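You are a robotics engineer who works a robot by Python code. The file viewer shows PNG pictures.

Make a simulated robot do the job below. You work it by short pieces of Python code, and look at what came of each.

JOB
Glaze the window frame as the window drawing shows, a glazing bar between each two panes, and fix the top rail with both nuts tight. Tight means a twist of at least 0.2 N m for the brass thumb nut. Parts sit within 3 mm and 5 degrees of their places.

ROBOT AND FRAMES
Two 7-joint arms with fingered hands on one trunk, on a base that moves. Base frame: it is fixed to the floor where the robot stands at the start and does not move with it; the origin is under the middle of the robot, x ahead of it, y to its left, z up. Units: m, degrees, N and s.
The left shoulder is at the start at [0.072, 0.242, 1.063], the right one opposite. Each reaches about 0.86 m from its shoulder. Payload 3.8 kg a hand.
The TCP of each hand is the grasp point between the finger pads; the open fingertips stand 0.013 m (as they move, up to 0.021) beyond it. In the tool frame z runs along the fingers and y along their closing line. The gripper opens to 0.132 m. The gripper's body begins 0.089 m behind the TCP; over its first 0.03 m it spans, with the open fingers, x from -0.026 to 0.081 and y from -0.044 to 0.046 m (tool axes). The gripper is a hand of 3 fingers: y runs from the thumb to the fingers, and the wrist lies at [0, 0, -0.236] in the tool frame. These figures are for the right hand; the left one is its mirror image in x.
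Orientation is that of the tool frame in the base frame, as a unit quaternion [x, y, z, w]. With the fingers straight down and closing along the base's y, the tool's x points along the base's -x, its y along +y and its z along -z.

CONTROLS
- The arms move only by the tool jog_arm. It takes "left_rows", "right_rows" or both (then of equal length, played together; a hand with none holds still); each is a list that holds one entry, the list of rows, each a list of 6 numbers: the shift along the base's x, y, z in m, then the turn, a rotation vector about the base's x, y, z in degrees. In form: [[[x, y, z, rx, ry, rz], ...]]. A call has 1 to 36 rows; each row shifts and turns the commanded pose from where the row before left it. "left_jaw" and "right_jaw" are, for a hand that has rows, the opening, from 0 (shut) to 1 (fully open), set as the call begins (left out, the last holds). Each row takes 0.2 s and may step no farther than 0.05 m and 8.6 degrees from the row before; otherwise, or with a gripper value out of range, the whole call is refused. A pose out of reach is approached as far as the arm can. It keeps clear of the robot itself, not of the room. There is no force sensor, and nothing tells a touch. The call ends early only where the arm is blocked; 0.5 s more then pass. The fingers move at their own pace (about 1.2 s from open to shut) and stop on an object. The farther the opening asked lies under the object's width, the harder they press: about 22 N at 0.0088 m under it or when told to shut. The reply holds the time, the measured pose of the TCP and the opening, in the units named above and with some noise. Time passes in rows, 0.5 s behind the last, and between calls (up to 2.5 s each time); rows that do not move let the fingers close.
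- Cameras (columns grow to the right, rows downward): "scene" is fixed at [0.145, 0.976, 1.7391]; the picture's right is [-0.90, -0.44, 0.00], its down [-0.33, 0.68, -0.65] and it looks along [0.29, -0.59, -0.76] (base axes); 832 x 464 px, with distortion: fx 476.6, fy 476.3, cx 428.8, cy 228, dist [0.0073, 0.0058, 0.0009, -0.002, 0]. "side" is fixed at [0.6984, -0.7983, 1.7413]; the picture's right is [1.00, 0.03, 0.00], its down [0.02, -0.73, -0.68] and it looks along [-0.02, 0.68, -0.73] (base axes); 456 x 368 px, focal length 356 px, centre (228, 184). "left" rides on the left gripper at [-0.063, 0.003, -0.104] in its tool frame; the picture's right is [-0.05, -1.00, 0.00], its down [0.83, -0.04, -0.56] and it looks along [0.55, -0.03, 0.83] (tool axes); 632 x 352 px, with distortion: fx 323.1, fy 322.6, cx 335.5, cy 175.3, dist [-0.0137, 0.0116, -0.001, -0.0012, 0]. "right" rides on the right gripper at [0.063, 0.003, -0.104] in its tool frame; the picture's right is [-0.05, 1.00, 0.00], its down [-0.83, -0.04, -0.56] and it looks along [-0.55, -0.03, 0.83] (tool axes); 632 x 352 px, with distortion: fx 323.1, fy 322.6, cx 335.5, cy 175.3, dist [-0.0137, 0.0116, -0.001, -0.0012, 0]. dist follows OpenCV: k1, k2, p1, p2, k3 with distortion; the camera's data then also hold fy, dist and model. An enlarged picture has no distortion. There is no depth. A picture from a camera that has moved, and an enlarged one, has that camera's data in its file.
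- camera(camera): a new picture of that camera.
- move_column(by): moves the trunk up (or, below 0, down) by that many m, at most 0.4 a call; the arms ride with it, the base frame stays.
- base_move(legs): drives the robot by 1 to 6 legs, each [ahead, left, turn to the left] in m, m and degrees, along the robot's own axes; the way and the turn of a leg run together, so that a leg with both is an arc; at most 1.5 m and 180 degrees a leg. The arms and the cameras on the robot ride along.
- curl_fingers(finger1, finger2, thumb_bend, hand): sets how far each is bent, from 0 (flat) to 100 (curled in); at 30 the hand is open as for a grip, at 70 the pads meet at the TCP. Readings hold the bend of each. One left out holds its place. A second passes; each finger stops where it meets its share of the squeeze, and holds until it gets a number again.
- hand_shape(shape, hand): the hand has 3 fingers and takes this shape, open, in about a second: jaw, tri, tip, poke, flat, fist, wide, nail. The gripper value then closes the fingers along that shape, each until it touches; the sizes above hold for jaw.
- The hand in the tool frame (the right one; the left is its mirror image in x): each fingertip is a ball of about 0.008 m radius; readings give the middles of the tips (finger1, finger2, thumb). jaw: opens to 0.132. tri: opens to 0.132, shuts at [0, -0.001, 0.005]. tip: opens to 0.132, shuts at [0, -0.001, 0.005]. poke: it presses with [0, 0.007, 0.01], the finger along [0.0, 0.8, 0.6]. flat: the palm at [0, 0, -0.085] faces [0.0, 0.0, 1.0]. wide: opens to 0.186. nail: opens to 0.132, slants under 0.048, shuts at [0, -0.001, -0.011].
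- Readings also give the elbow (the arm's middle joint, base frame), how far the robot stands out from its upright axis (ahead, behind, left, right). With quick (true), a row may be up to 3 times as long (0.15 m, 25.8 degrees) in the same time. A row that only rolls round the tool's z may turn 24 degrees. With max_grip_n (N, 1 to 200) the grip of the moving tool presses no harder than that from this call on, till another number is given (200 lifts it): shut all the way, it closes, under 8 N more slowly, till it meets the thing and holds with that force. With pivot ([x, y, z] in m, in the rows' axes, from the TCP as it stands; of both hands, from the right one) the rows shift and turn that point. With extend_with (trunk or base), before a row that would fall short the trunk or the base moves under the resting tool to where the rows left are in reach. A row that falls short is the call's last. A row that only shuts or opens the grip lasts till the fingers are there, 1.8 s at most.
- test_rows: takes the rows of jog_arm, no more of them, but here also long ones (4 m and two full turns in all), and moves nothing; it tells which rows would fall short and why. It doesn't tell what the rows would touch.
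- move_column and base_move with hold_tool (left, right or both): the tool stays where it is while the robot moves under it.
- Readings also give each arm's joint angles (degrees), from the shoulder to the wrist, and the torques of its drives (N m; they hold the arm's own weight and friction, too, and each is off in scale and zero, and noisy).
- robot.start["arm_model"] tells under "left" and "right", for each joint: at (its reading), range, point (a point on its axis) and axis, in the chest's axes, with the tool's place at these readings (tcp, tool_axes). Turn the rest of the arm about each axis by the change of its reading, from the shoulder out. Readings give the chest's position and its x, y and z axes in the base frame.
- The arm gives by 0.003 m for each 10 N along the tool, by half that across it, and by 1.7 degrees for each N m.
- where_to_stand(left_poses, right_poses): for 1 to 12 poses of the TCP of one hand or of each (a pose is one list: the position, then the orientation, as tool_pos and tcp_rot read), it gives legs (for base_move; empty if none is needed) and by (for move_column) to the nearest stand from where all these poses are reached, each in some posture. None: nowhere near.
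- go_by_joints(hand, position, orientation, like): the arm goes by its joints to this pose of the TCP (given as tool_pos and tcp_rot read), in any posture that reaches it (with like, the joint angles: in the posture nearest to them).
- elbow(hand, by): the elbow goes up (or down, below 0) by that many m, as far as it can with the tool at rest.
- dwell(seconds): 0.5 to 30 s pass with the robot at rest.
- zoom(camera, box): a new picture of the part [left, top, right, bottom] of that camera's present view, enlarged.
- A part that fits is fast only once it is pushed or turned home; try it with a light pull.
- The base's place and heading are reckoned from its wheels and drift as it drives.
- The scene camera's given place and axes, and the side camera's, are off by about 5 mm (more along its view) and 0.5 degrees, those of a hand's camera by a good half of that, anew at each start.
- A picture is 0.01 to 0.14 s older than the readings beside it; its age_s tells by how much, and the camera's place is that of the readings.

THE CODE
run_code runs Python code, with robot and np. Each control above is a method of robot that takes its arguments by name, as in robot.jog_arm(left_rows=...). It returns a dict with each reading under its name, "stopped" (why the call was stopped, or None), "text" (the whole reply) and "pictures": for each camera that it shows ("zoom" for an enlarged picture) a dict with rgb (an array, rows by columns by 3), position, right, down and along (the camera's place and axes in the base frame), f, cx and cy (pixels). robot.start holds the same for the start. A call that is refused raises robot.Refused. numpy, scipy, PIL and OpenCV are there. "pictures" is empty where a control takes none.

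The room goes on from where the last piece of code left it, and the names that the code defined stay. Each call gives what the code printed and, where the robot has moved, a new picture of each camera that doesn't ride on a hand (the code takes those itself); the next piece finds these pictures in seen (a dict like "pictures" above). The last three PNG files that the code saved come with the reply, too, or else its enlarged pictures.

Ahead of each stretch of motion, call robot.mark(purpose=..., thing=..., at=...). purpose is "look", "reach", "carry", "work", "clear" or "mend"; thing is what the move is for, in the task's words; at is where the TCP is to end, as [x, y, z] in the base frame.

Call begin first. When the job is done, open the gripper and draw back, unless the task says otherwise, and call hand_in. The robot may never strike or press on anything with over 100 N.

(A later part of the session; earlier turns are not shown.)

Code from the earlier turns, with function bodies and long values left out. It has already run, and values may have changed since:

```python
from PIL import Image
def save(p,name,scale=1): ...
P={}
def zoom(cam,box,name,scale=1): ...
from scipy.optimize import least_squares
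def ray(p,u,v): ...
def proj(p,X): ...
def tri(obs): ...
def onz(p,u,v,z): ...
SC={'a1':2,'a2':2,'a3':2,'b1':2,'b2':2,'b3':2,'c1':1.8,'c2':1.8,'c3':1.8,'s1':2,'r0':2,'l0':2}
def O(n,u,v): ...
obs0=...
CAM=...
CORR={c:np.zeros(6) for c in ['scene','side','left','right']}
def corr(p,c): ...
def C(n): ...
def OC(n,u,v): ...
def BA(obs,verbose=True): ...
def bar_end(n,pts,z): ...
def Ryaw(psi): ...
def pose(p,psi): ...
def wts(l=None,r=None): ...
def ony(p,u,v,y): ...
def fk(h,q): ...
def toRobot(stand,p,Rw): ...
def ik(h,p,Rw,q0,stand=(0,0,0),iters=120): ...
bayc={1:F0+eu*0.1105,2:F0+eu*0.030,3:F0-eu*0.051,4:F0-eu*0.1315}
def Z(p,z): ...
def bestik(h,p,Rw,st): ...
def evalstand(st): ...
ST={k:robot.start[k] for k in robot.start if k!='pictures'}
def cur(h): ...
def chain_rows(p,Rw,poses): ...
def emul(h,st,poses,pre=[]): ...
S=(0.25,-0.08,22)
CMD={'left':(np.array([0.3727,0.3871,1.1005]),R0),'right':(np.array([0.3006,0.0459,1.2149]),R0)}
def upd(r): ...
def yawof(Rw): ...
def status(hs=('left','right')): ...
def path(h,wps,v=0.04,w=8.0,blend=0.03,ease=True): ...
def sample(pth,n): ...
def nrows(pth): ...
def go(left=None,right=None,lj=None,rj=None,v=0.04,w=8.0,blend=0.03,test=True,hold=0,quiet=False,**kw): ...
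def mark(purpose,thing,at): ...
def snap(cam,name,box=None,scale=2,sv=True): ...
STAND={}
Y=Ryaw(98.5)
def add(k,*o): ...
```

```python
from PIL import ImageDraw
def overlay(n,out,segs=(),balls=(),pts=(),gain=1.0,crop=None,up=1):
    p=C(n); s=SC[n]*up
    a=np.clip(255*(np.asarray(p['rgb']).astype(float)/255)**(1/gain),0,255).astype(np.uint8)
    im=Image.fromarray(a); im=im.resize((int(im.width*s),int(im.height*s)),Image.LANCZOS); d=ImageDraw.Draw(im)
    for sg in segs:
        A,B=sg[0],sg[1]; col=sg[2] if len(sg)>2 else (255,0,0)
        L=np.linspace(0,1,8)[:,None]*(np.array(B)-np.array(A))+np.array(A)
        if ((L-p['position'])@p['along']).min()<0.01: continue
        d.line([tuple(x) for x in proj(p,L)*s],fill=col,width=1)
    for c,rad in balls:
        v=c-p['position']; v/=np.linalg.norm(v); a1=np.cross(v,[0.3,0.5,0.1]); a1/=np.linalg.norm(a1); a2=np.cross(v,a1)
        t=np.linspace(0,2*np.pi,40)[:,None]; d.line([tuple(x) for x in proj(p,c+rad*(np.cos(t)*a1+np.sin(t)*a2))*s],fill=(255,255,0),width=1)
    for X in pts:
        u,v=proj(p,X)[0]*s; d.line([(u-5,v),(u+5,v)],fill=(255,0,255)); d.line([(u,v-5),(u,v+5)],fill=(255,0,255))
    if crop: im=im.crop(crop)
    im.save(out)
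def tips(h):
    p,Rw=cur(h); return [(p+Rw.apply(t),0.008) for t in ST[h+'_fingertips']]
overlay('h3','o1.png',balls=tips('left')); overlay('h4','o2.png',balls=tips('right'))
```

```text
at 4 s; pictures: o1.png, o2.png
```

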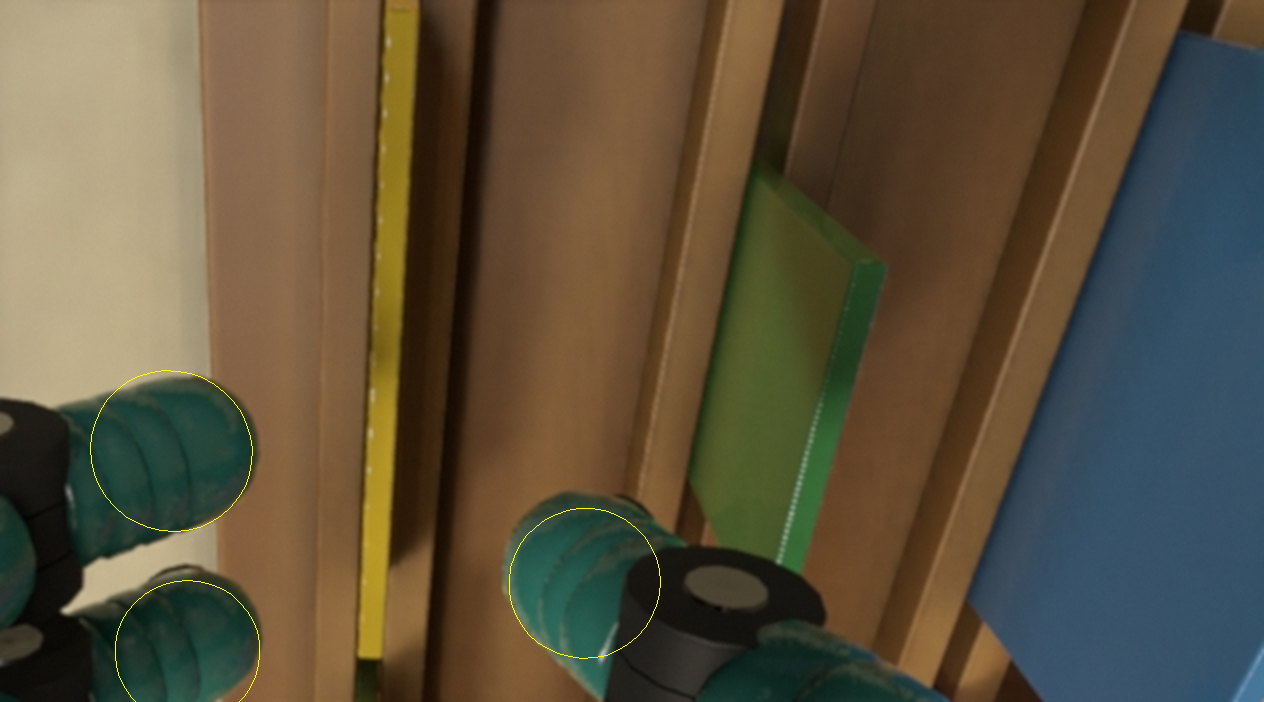

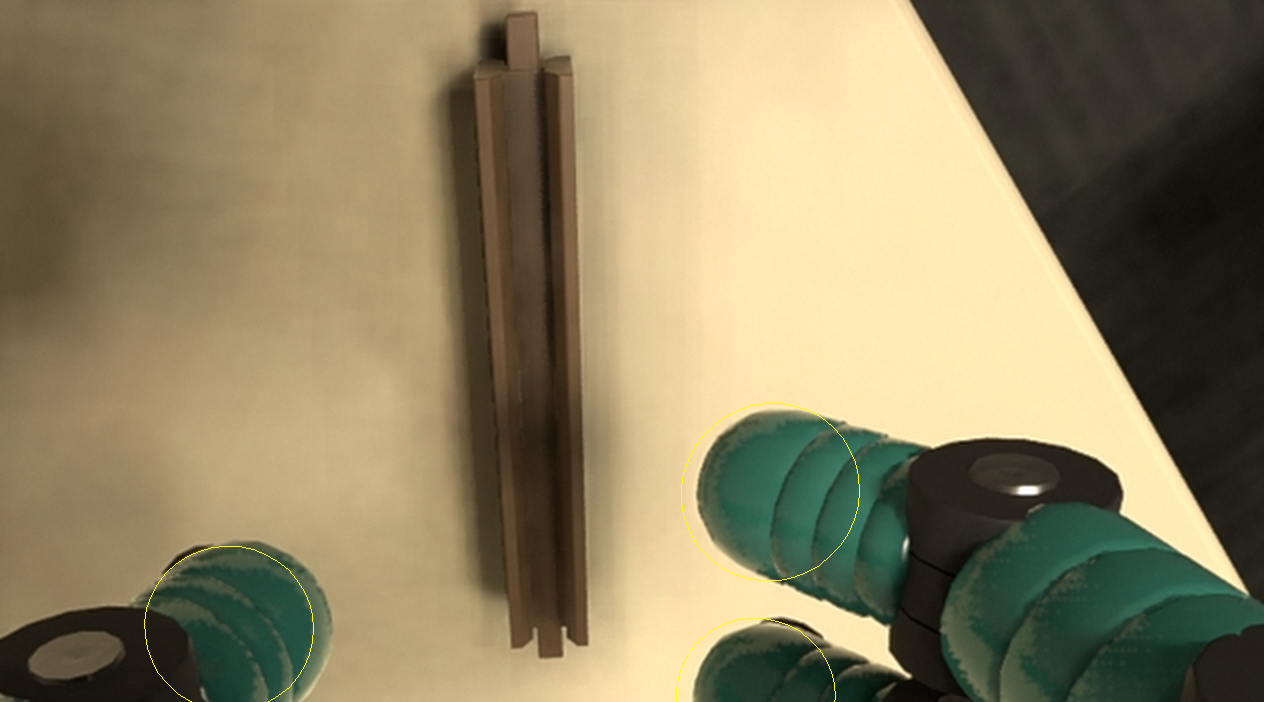

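```python
from scipy.sparse import lil_matrix
KNOWN=[]
def known(n,h,pix):
    for (c,_),uv in zip(tips(h),pix):
        if uv is not None: KNOWN.append((n,uv[0],uv[1],c))
known('h3','left',[(177,457),(189,641),(579,567)]); known('h4','right',[(787,498),(772,701),(247,626)])
SCOR={0:np.zeros(3)}   # stand -> x,y,yaw correction (reckoned -> world), about pivot PIV
PIV=np.array([0.53,0.15,0])
def stand_apply(p,s):
    if not np.any(s): return p
    c,sn=np.cos(s[2]),np.sin(s[2]); Rz=np.array([[c,-sn,0],[sn,c,0],[0,0,1]]); q=dict(p)
    q['position']=Rz@(p['position']-PIV)+PIV+np.array([s[0],s[1],0])
    for k in('right','down','along'): q[k]=Rz@p[k]
    return q
def Cx(n,cc,sc):
    p=corr(P[n],cc[CAM[n]])
    return stand_apply(p,sc[STAND.get(n,0)]) if CAM[n] in('left','right') else p
def C(n): return Cx(n,CORR,SCOR)
def BA(obs,verbose=True,only=None):
    names=list(obs); cams=list(CORR); sts=[s for s in SCOR if s!=0]; nb=24+3*len(sts)
    X0=np.array([tri([OC(*a) for a in obs[k]])[0] for k in names])
    bypic={}
    for i,k in enumerate(names):
        for n,u,v in obs[k]: bypic.setdefault(n,[]).append((i,u/SC[n],v/SC[n]))
    bypic={n:np.array(a) for n,a in bypic.items()}
    def res(x):
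        cs={c:x[6*i:6*i+6] for i,c in enumerate(cams)}; sc={0:np.zeros(3),**{s:x[24+3*i:27+3*i] for i,s in enumerate(sts)}}
        X=x[nb:].reshape(-1,3); r=[]
        for n,a in bypic.items():
            p=Cx(n,cs,sc); Xk=X[a[:,0].astype(int)]; d=np.linalg.norm(Xk-p['position'],axis=1)[:,None]
            sig=np.sqrt(0.0004**2+(d*0.001)**2) if CAM[n] in('left','right') else 0.0006
            r.append(((proj(p,Xk)-a[:,1:])/p['f']*d/sig).ravel())
        for n,u,v,Xk in KNOWN:
            p=corr(P[n],cs[CAM[n]]); r.append((proj(p,Xk)[0]-np.array([u,v])/SC[n])/p['f']*np.linalg.norm(Xk-p['position'])/0.0005)
        for c in cams:
            s=(0.005,np.radians(0.5)) if c in('scene','side') else (0.0025,np.radians(0.3))
            r.append(np.r_[cs[c][:3]/s[0],cs[c][3:]/s[1]])
        for s in sts: r.append(sc[s]/0.03)
        return np.concatenate(r)
    x0=np.r_[np.concatenate([CORR[c] for c in cams]+[SCOR[s] for s in sts]),X0.ravel()]
    s=least_squares(res,x0,loss='soft_l1',x_scale=0.001,max_nfev=25)
    for i,c in enumerate(cams): CORR[c]=s.x[6*i:6*i+6]; print(c,CORR[c][:3]*1000,np.degrees(CORR[c][3:]))
    for i,k in enumerate(sts): SCOR[k]=s.x[24+3*i:27+3*i]; print('stand',k,SCOR[k][:2]*1000,np.degrees(SCOR[k][2]))
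    out=dict(zip(names,s.x[nb:].reshape(-1,3)))
    for k in names:
        e=[]
        for a in obs[k]:
            o,d=ray(*OC(*a)); v=out[k]-o; e.append(np.linalg.norm(v-d*(v@d))*1000)
        if verbose and (only is None or k in only or max(e)>1.5): print(k,out[k],np.round(e,1))
    return out
PT=BA(obs0,only=['yel1_l','yel1_r','L3a','L3b','L3c','L3d','tabNR','studL','studR'])
```

```text
scene [ 7.6132  0.9804 -3.5631] [-0.1543 -0.1955  0.267 ]
side [ 0.7381 -0.7917  3.1905] [-0.2626  0.2126 -0.1812]
left [-0.2388  2.3102 -2.9126] [0.1285 0.123  0.0125]
right [ 1.5472 -1.0199  1.6595] [-0.3659 -0.0888 -0.3113]
studL [0.5057 0.3147 0.9686] [0.1 0.2 0.3]
studR [ 0.5559 -0.0145  0.9688] [0.1 0.  0.2 0.  0.3]
yel1_r [0.388  0.6231 0.8069] [0.2 0.  0.2 0.1]
yel1_l [0.3739 0.7138 0.8059] [0.3 0.3 0.2 0.5]
L3a [ 0.4972 -0.4427  0.7745] [0.  0.3 0.2]
L3b [ 0.4884 -0.4381  0.7743] [0.1 0.1 0.2]
L3c [ 0.5349 -0.3712  0.7745] [0. 0.]
L3d [ 0.5258 -0.3663  0.774 ] [0.1 0.1]
tabNR [ 0.463  -0.517   0.7563] [0.3 0.1 0.4]
at 4 s; pictures: none, as the robot has not moved
```

```python
def sync(*hs):
    for h in hs: CMD[h]=(cur(h)[0],CMD[h][1])
sync('left','right')
pl=(PT['yel1_l']+PT['yel1_r'])/2; pl[2]=0.7995
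pr=np.mean([PT['L3'+a] for a in 'abcd'],0); pr[2]=0.7718
print(pl,pr)
mark('reach','yellow pane and glazing bar',pl)
go(left=[(pl,Ryaw(98.7))],right=[(Z(pr,0.80),Ryaw(62.3)),(pr,Ryaw(62.3))],v=0.022,blend=0.01)
snap('left','h9');snap('right','h10')
```

```text
[0.3809 0.6684 0.7995] [ 0.5116 -0.4046  0.7718]
left pos [0.3807 0.6682 0.7986] err mm [-0.2 -0.2 -0.9] yaw 98.6 roterr [-0.1   0.24 -0.1 ] open 0.0268 q [ 48. 111. -55.  76. -60.  64. -12.] elb [0.14 0.55 1.15]
right pos [ 0.5105 -0.4034  0.7742] err mm [-1.1  1.2  2.4] yaw 62.4 roterr [0.1  0.06 0.12] open 0.0357 q [  88.   88.  -74.   95.   94.  -73. -124.] elb [ 0.25 -0.52  1.1 ]
t 5.9 stopped None chest [0.0405, 0.0005, 1.0757]
at 6 s; pictures: scene, side, h9.png, h10.png
```

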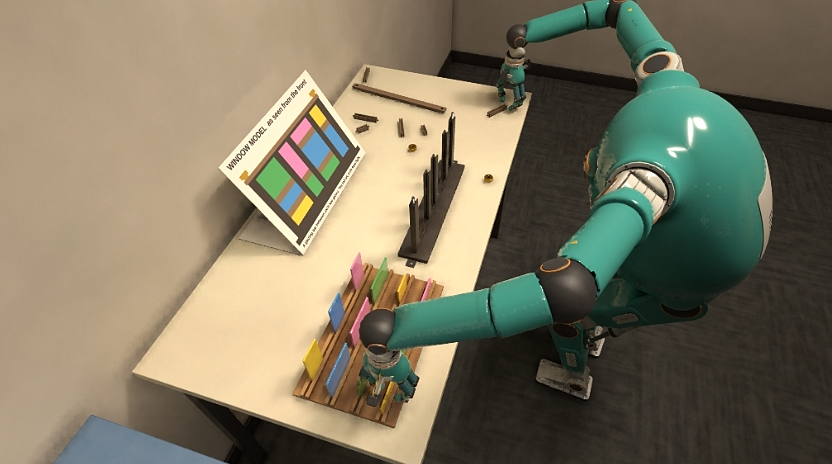

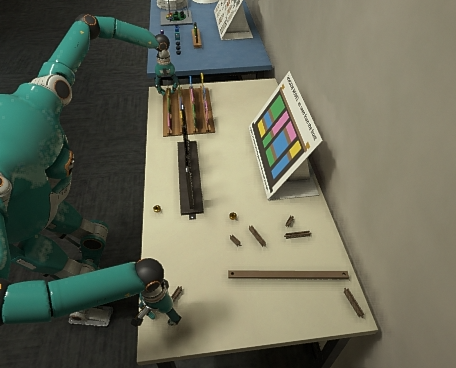

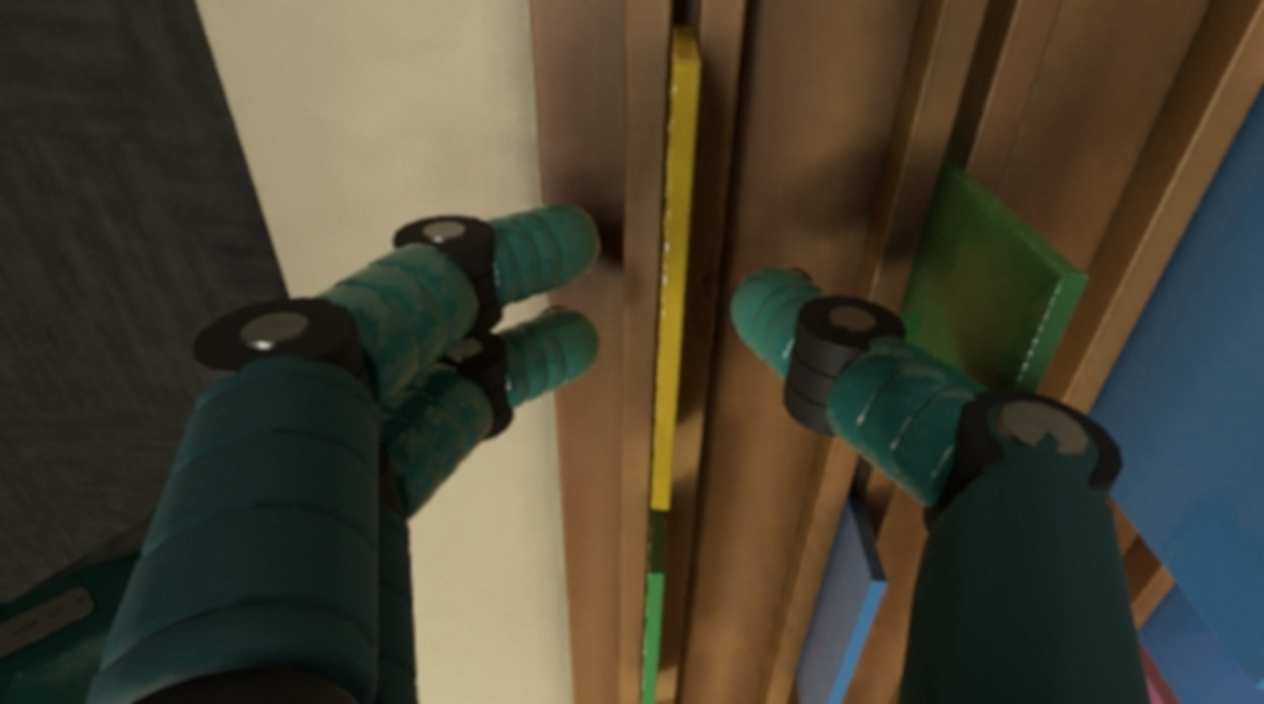

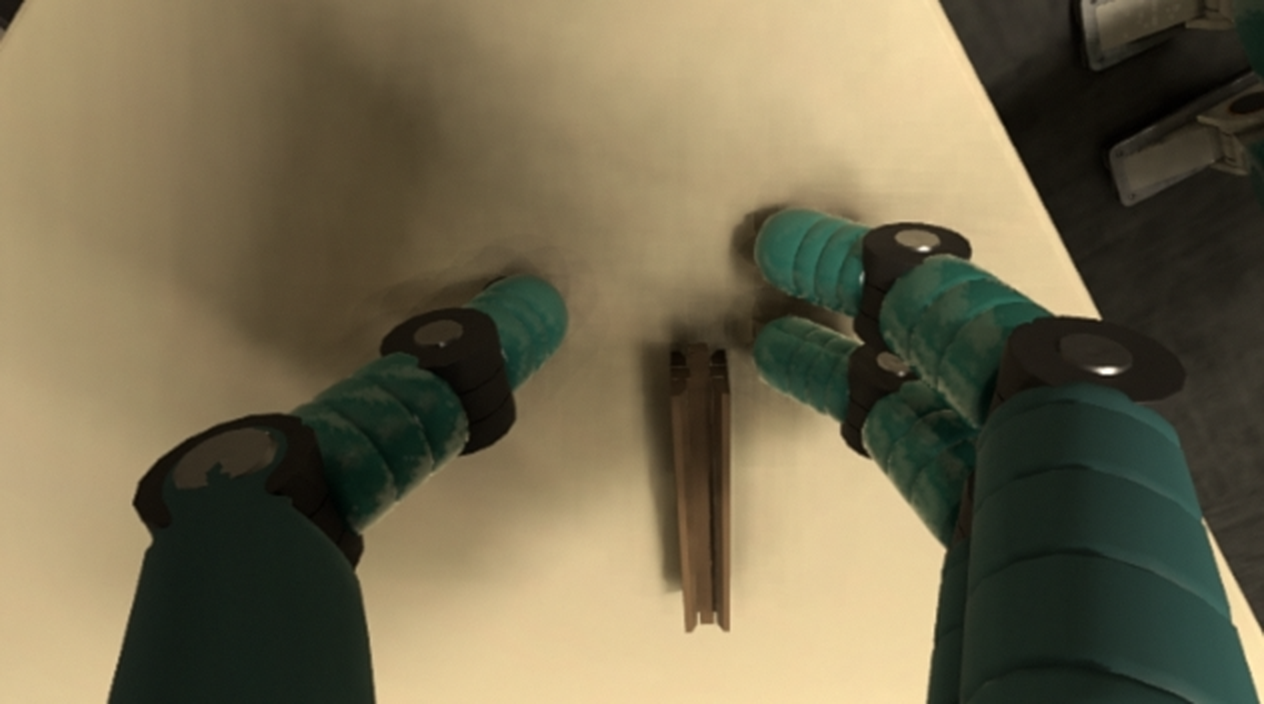

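```python
snap('right','h11',[200,140,520,330],2);snap('scene','h12',[440,70,560,135],1.8); snap('side','h13',[135,265,215,335],2.5)
print(ST['right_joint torques'],ST['right_fingertips'])
```

```text
[7.87, 5.41, 3.8, -0.38, -0.12, 0.25, -0.03] [[0.0116, 0.0252, 0.0047], [-0.0115, 0.0251, 0.0057], [-0.0001, -0.0264, 0.004]]
at 6 s; pictures: h11.png, h12.png, h13.png
```

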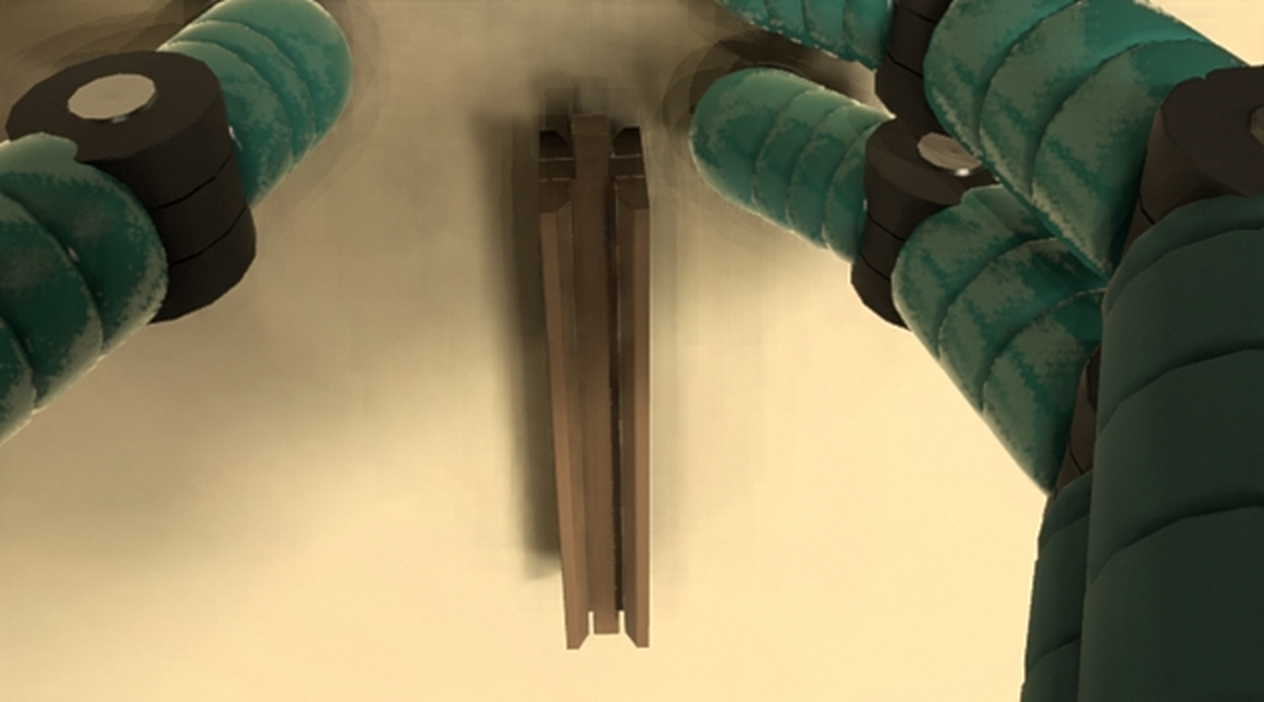

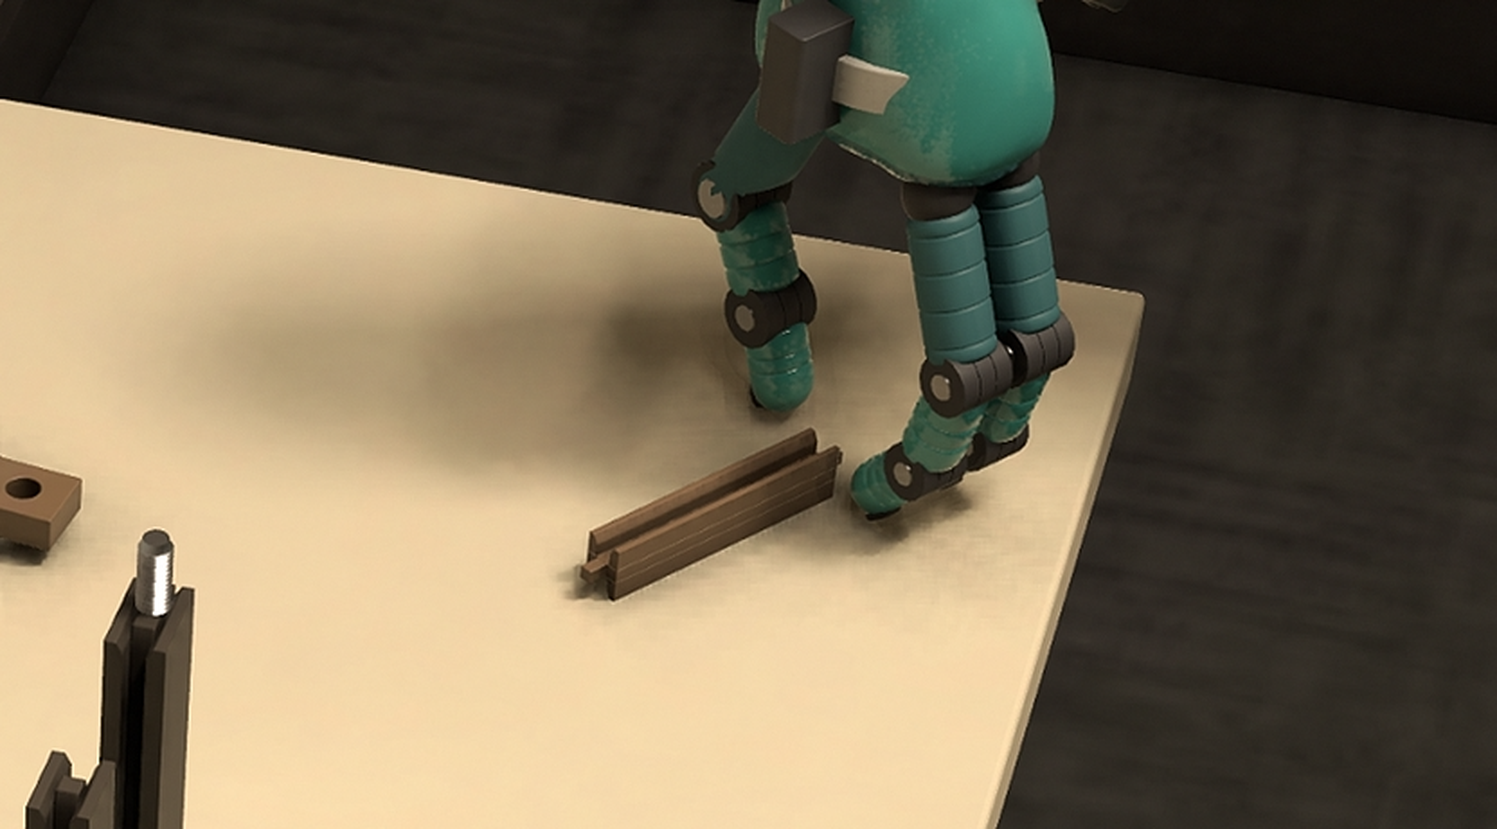

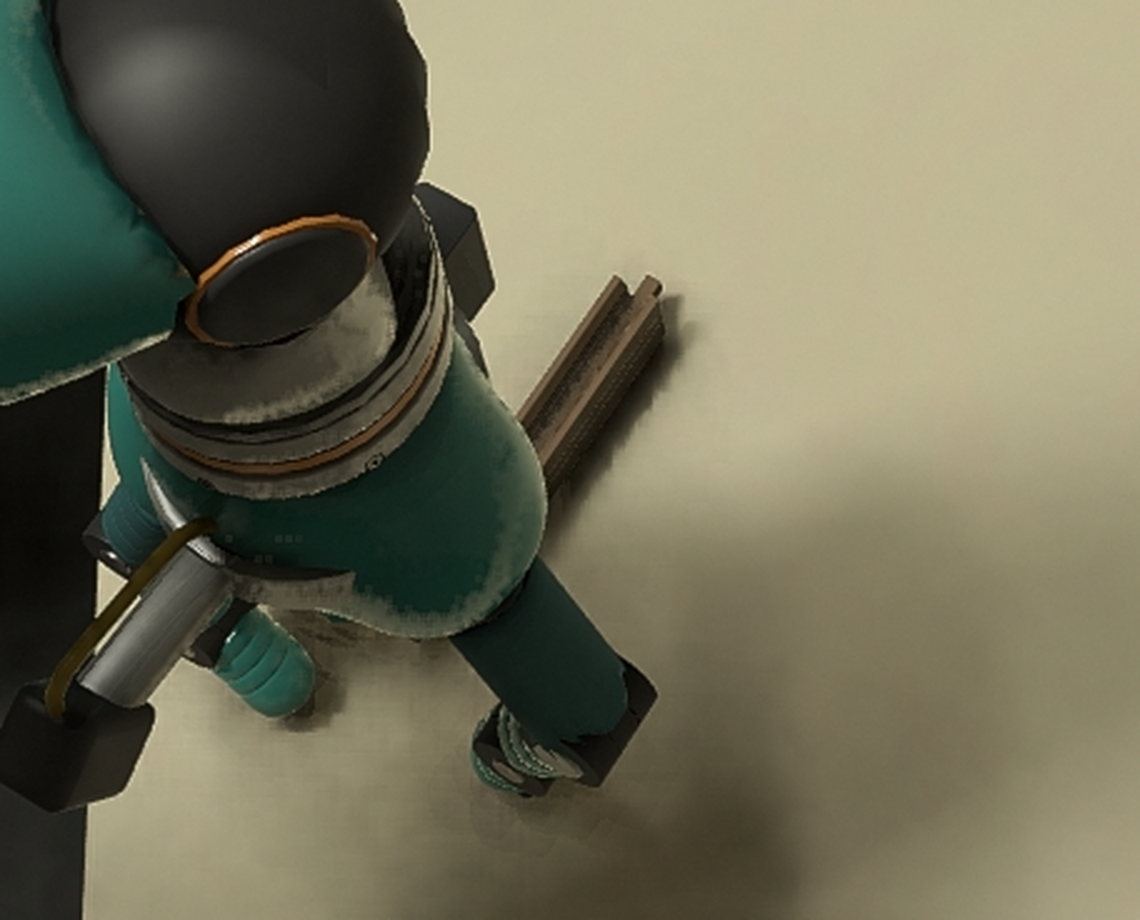

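```python
add('M3a',('h11',547,213),('h12',811,429)); add('M3b',('h11',642,208),('h12',836,447))
add('M3c',('h11',573,649),('h12',592,533),('h13',656,294)); add('M3d',('h11',643,647),('h12',615,552),('h13',615,276))
add('M3e',('h11',640,127),('h12',833,495))
add('yel1_l',('h9',686,63)); add('yel1_r',('h9',660,509)); add('green1_l',('h9',655,573)); add('green2_l',('h9',1073,277)); add('blue2_l',('h9',879,582))
PT=BA(obs0,only=['M3a','M3b','M3c','M3d','M3e','yel1_l','yel1_r'])
print(ST['left_joint torques'],robot.start['right_fingertips'])
for a in [(541,212),(649,208),(567,649),(649,647)]: print(onz(*OC('h11',*a),0.7745))
print('tongue',onz(*OC('h11',573,117),0.7625),onz(*OC('h11',610,117),0.7625), 'shadow nail', tri([OC('h12',878,518),OC('h11',770,68)]))
print(onz(*OC('h12',612,599),0.7565),onz(*OC('h12',614,552),0.7745))
```

```text
scene [ 7.4302  1.7494 -3.4856] [-0.0969 -0.1666  0.2246]
side [ 0.919  -2.0608  3.3422] [-0.305   0.1884 -0.1844]
left [ 0.0319  1.8455 -2.7959] [-0.0644  0.0455  0.0719]
right [ 1.6739 -1.0248  1.4304] [-0.3851 -0.1317 -0.3574]
yel1_r [0.3877 0.6228 0.807 ] [0.1 0.1 0.4 0.3 0.7]
yel1_l [0.3734 0.7135 0.8061] [0.4 0.2 0.8 0.5 0.2]
M3a [ 0.5189 -0.388   0.7764] [0. 0.]
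M3b [ 0.5098 -0.3833  0.7762] [0.  0.1]
M3c [ 0.5558 -0.3166  0.777 ] [0.1 0.4 0.2]
M3d [ 0.5467 -0.312   0.7768] [0.3 0.4 0.8]
M3e [ 0.5089 -0.3832  0.761 ] [0.1 0.1]
[5.3, 16.89, 5.12, -1.92, 0.0, -0.1, -0.21] [[0.0117, 0.0736, 0.0054], [-0.0126, 0.0738, 0.0045], [0.0005, -0.0759, 0.0044]]
[ 0.5201 -0.3872  0.7745]
[ 0.5096 -0.3817  0.7745]
[ 0.5586 -0.3135  0.7745]
[ 0.5477 -0.3078  0.7745]
tongue [ 0.5146 -0.3893  0.7625] [ 0.5109 -0.3872  0.7625] shadow nail (array([ 0.4936, -0.3813,  0.7588]), array([0.0011, 0.0011]))
[ 0.5483 -0.3181  0.7565] [ 0.5479 -0.3143  0.7745]
at 6 s; pictures: none, as the robot has not moved
```

```python
pr=np.mean([PT['M3'+a] for a in 'abcd'],0); d=PT['M3c']+PT['M3d']-PT['M3a']-PT['M3b']; ang=np.degrees(np.arctan2(d[1],d[0])); pr[2]=0.7757; print(pr,ang)
mark('mend','glazing bar',pr)
go(left=[],right=[(CMD['right'][0]+[0.002,0.010,0.005],Ryaw(62.5)),(pr,Ryaw(ang))],v=0.02,blend=0.006,lj=0,max_grip_n=14)
snap('left','h14');snap('right','h15')
```

```text
[ 0.5328 -0.35    0.7757] 62.657366051716174
left pos [0.381  0.6688 0.7994] err mm [ 0.1  0.4 -0.1] yaw 98.6 roterr [ 0.06  0.25 -0.1 ] open 0.0001 q [ 48. 110. -55.  75. -61.  64. -12.] elb [0.14 0.55 1.16]
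right pos [ 0.5301 -0.3507  0.7744] err mm [-2.7 -0.7 -1.3] yaw 62.4 roterr [ 0.    0.   -0.24] open 0.0362 q [  92.   80.  -75.   95.   92.  -75. -117.] elb [ 0.28 -0.5   1.09]
t 7.1 stopped None chest [0.0403, 0.0007, 1.0782]
at 7 s; pictures: scene, side, h14.png, h15.png
```

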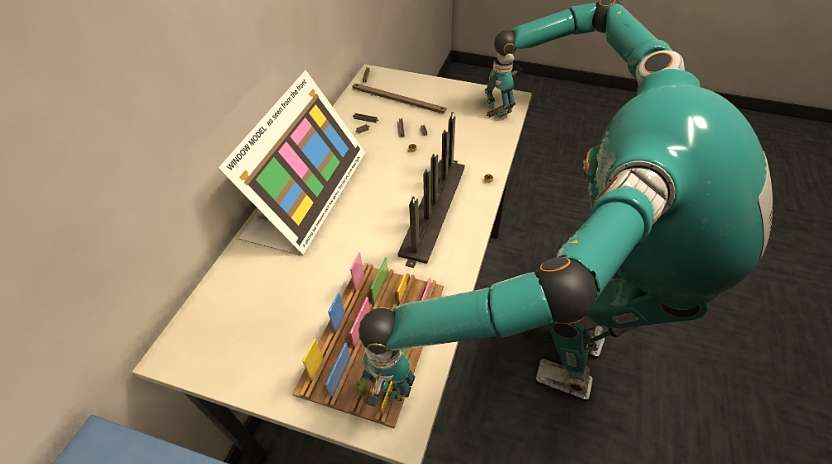

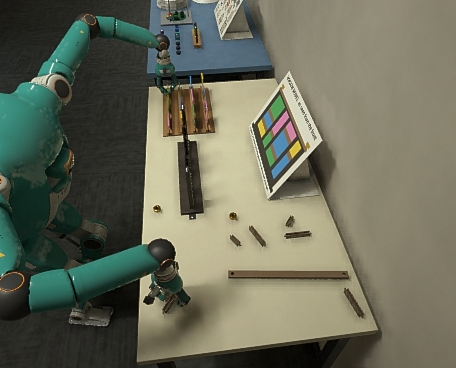

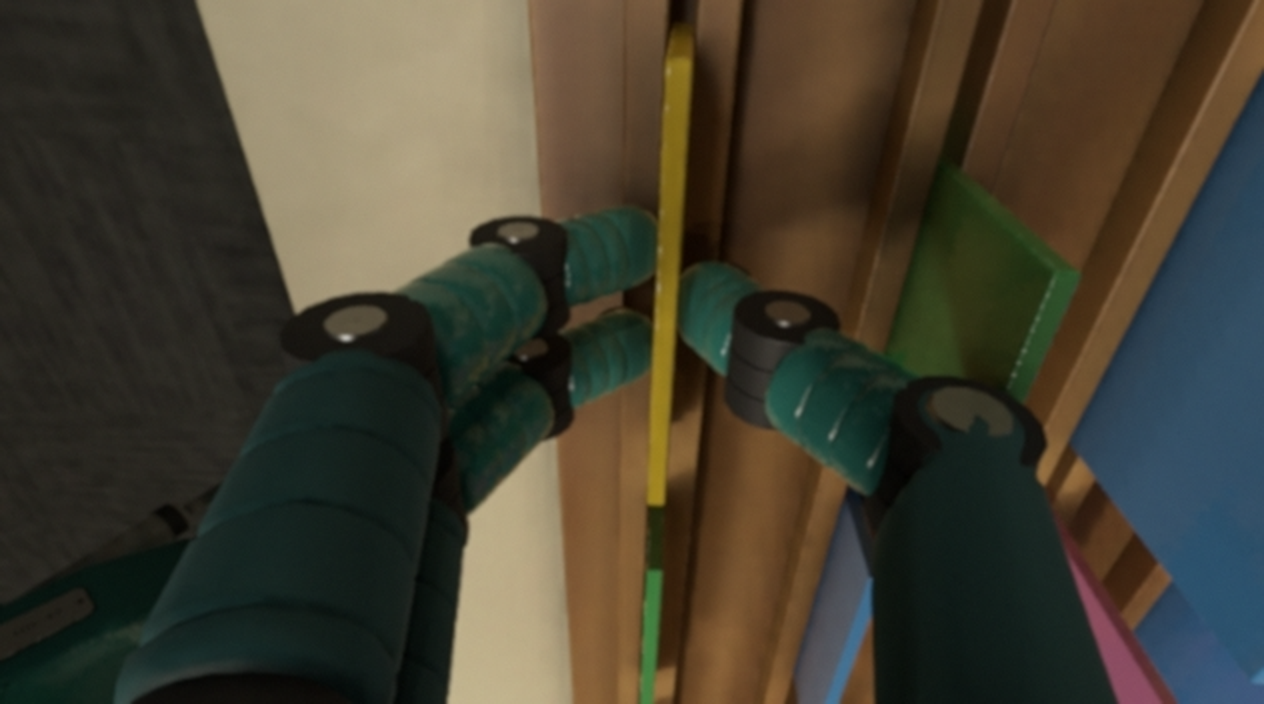

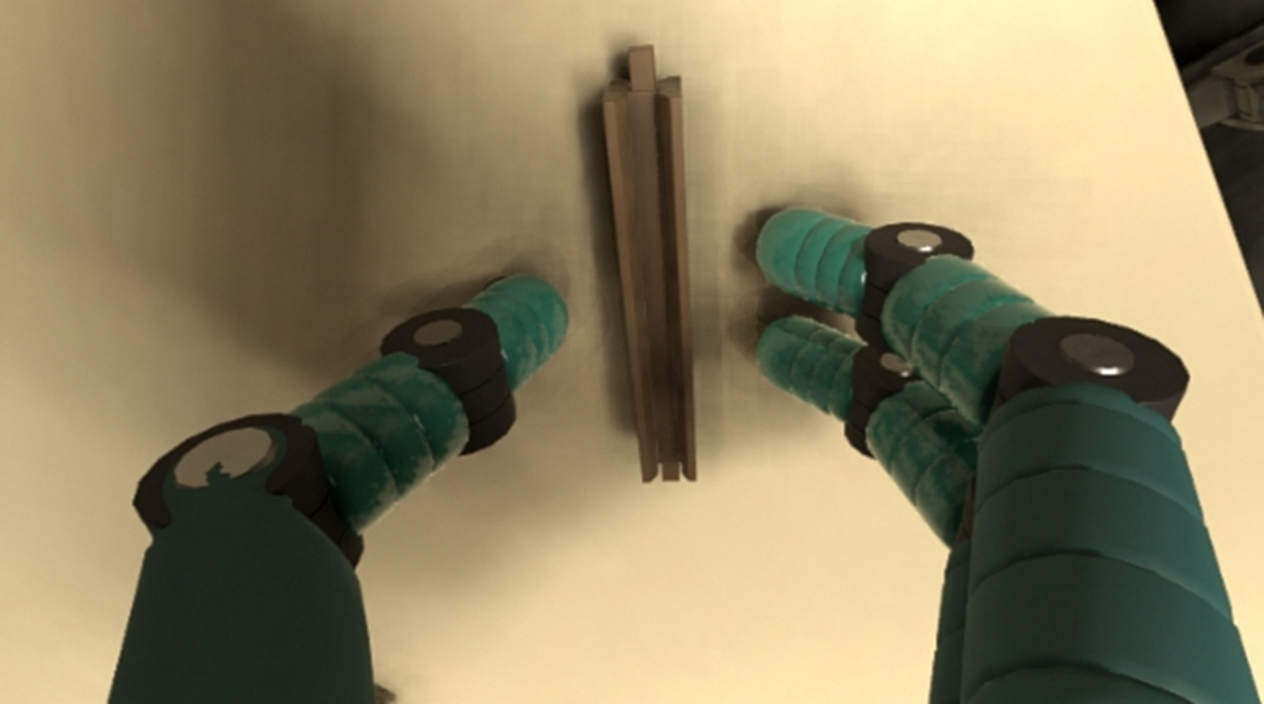

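```python
mark('reach','glazing bar',pr)
go(right=[(CMD['right'][0]+[0.0022,0.0005,0.002],CMD['right'][1])],rj=0,max_grip_n=14,hold=2)
print(ST['right_joint torques'],ST['right_fingertips'])
snap('right','h16')
```

```text
right pos [ 0.5325 -0.349   0.7768] err mm [-2.5  0.5 -0.9] yaw 62.4 roterr [ 0.06 -0.1  -0.24] open 0.0095 q [  92.   80.  -75.   94.   92.  -76. -117.] elb [ 0.28 -0.49  1.09]
t 8.2 stopped None chest [0.0404, 0.0008, 1.0781]
[10.56, 6.86, 7.26, -0.16, -0.05, -0.11, -0.1] [[0.0122, 0.0129, 0.0045], [-0.013, 0.0131, 0.0053], [0.0001, -0.0139, 0.0039]]
at 8 s; pictures: scene, side, h16.png
```

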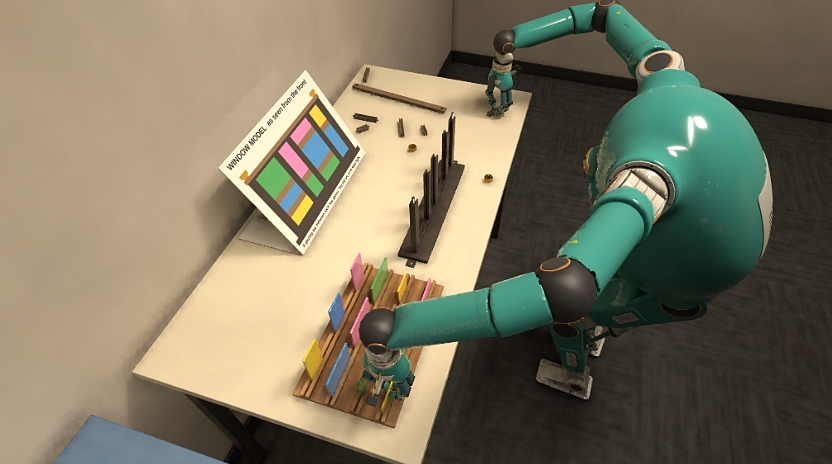

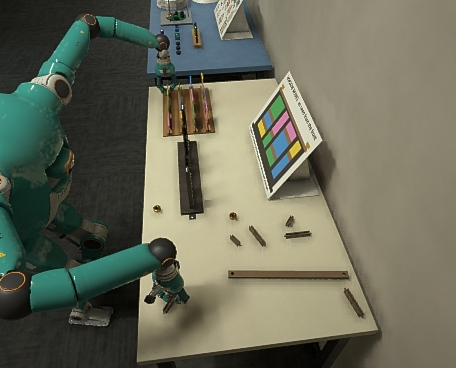

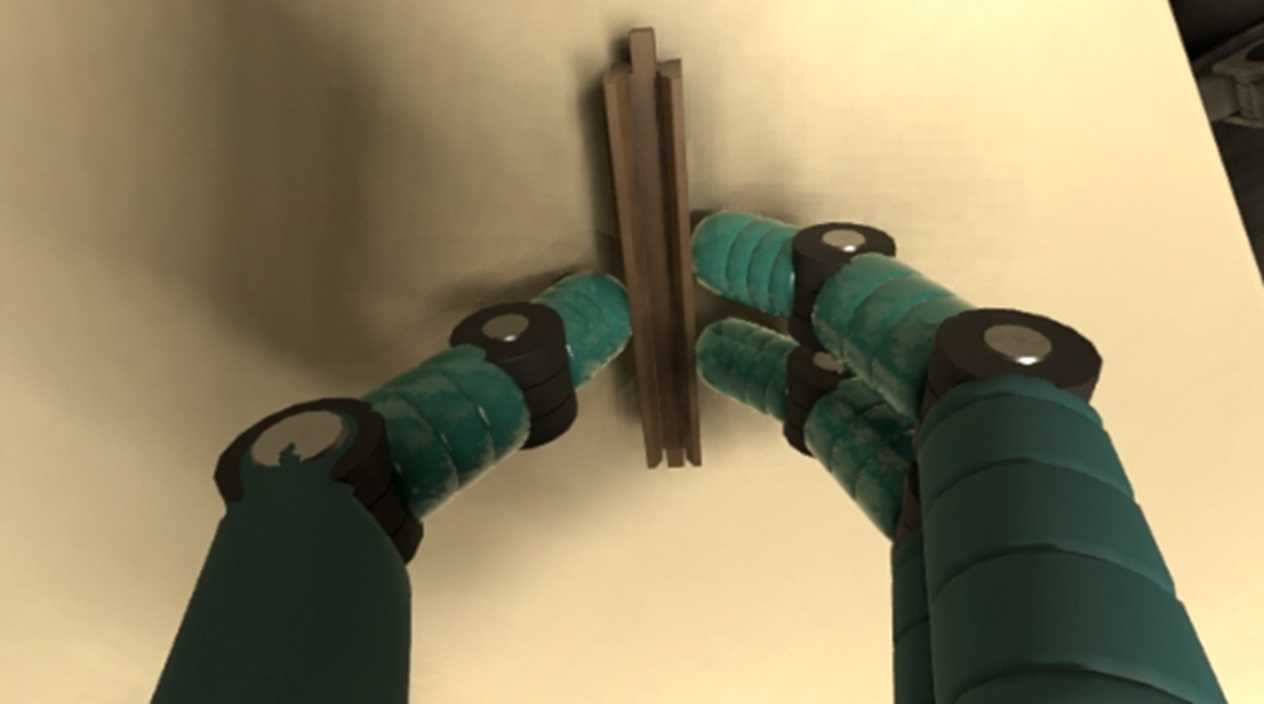

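```python
sync('left','right')
pl,_=CMD['left']; pr,_=CMD['right']
Ls,RLs=toRobot(S,Z(bayc[1],1.03),Y); Rs_,RRs=toRobot(S,[0.72,-0.2,1.0],Y); print(Ls,Rs_)
mark('carry','yellow pane and glazing bar',Ls)
go(left=[(Z(pl,0.90),CMD['left'][1]),([0.375,0.5,1.03],Ryaw(90)),(Ls,RLs)],right=[(Z(pr,0.86),CMD['right'][1]),(Rs_,RRs)],blend=0.04)
snap('left','h17');snap('right','h18')
```

```text
[0.3709 0.2142 1.03  ] [ 0.3908 -0.2873  1.    ]
left pos [0.3694 0.2151 1.0329] err mm [-1.5  0.9  2.9] yaw 76.8 roterr [0.   0.   0.26] open 0.0014 q [ 10. 140.  40. 118. -43.  79.  38.] elb [0.17 0.43 1.3 ]
right pos [ 0.3888 -0.2877  1.0009] err mm [-2.  -0.4  0.9] yaw 76.6 roterr [ 0.14 -0.18  0.1 ] open 0.0076 q [ 115.   97.  -61.  124.  115. -100. -109.] elb [ 0.21 -0.52  1.17]
t 11.9 stopped None chest [0.0408, -0.0002, 1.0741]
at 12 s; pictures: scene, side, h17.png, h18.png
```

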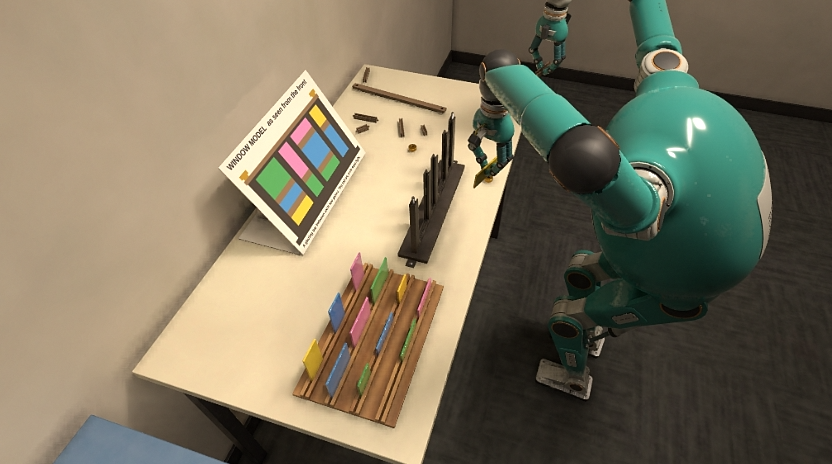

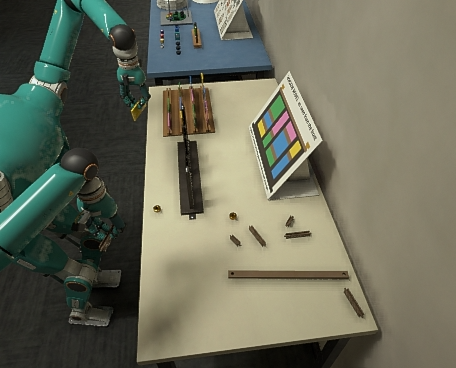

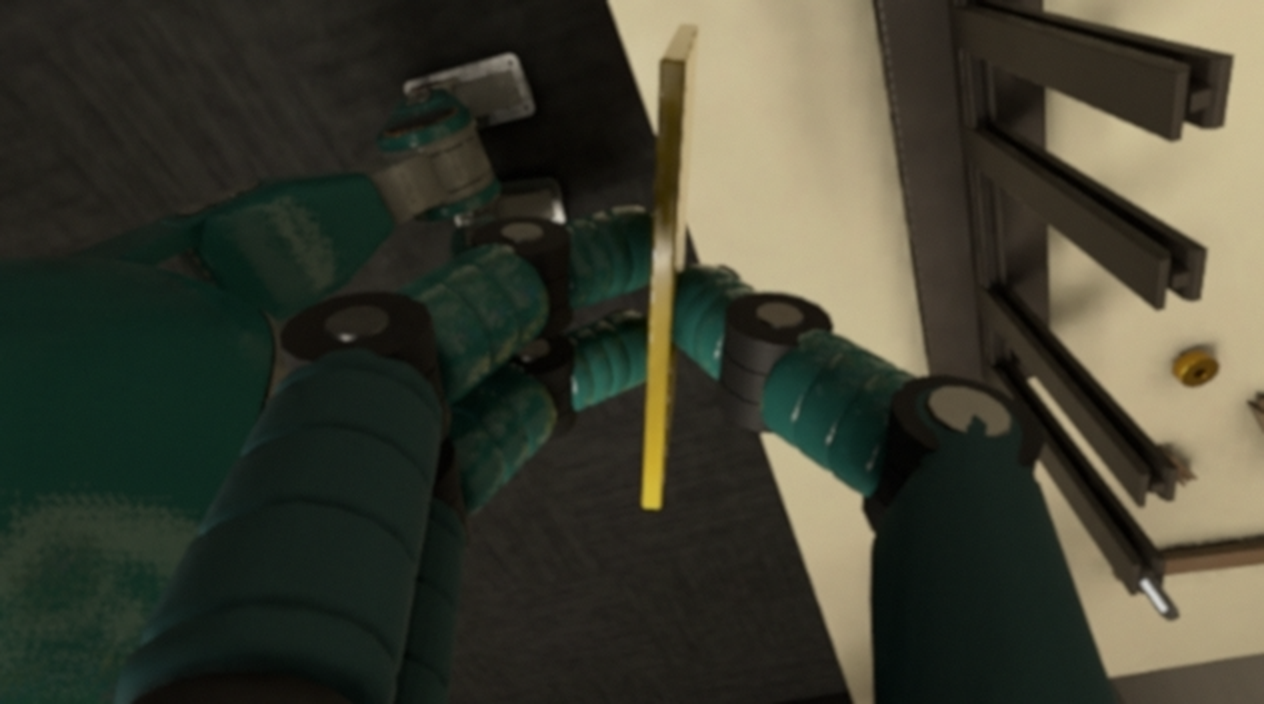

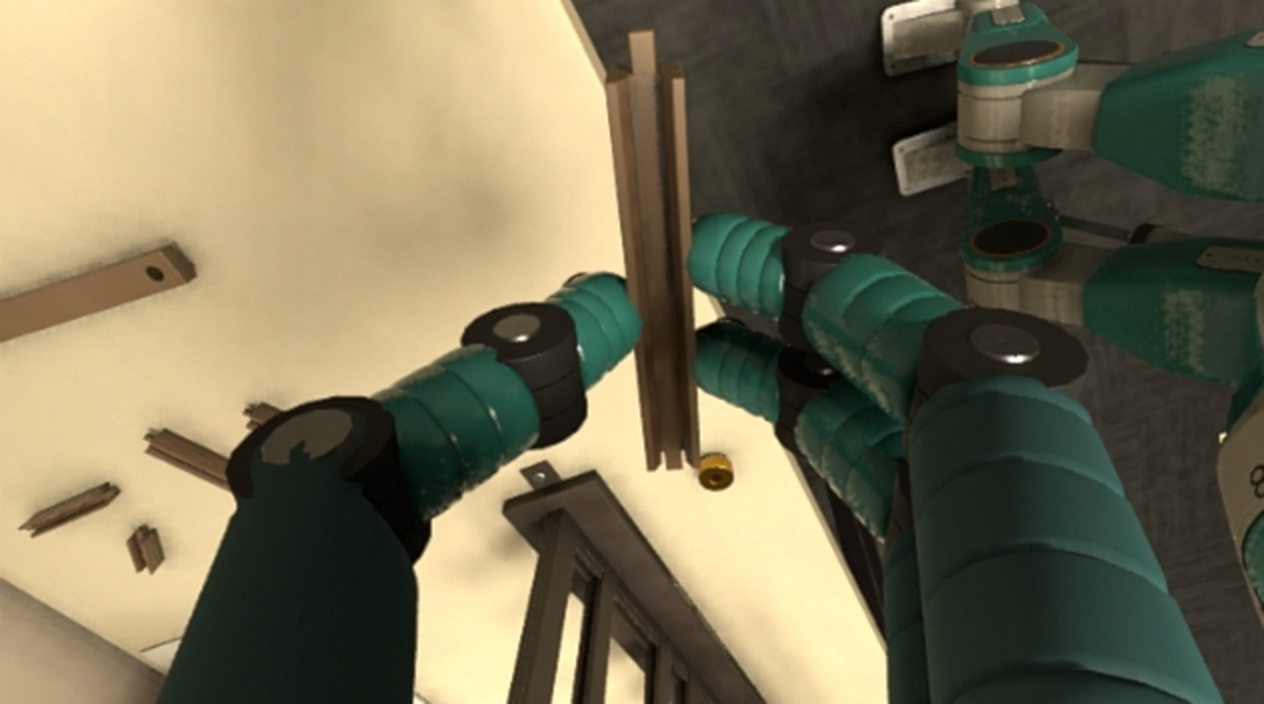

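```python
snap('left','h19',[400,0,632,130],2);snap('left','h20',[420,160,632,320],2);snap('right','h21',[0,100,380,312],2)
```

```text
at 12 s; pictures: h19.png, h20.png, h21.png
```

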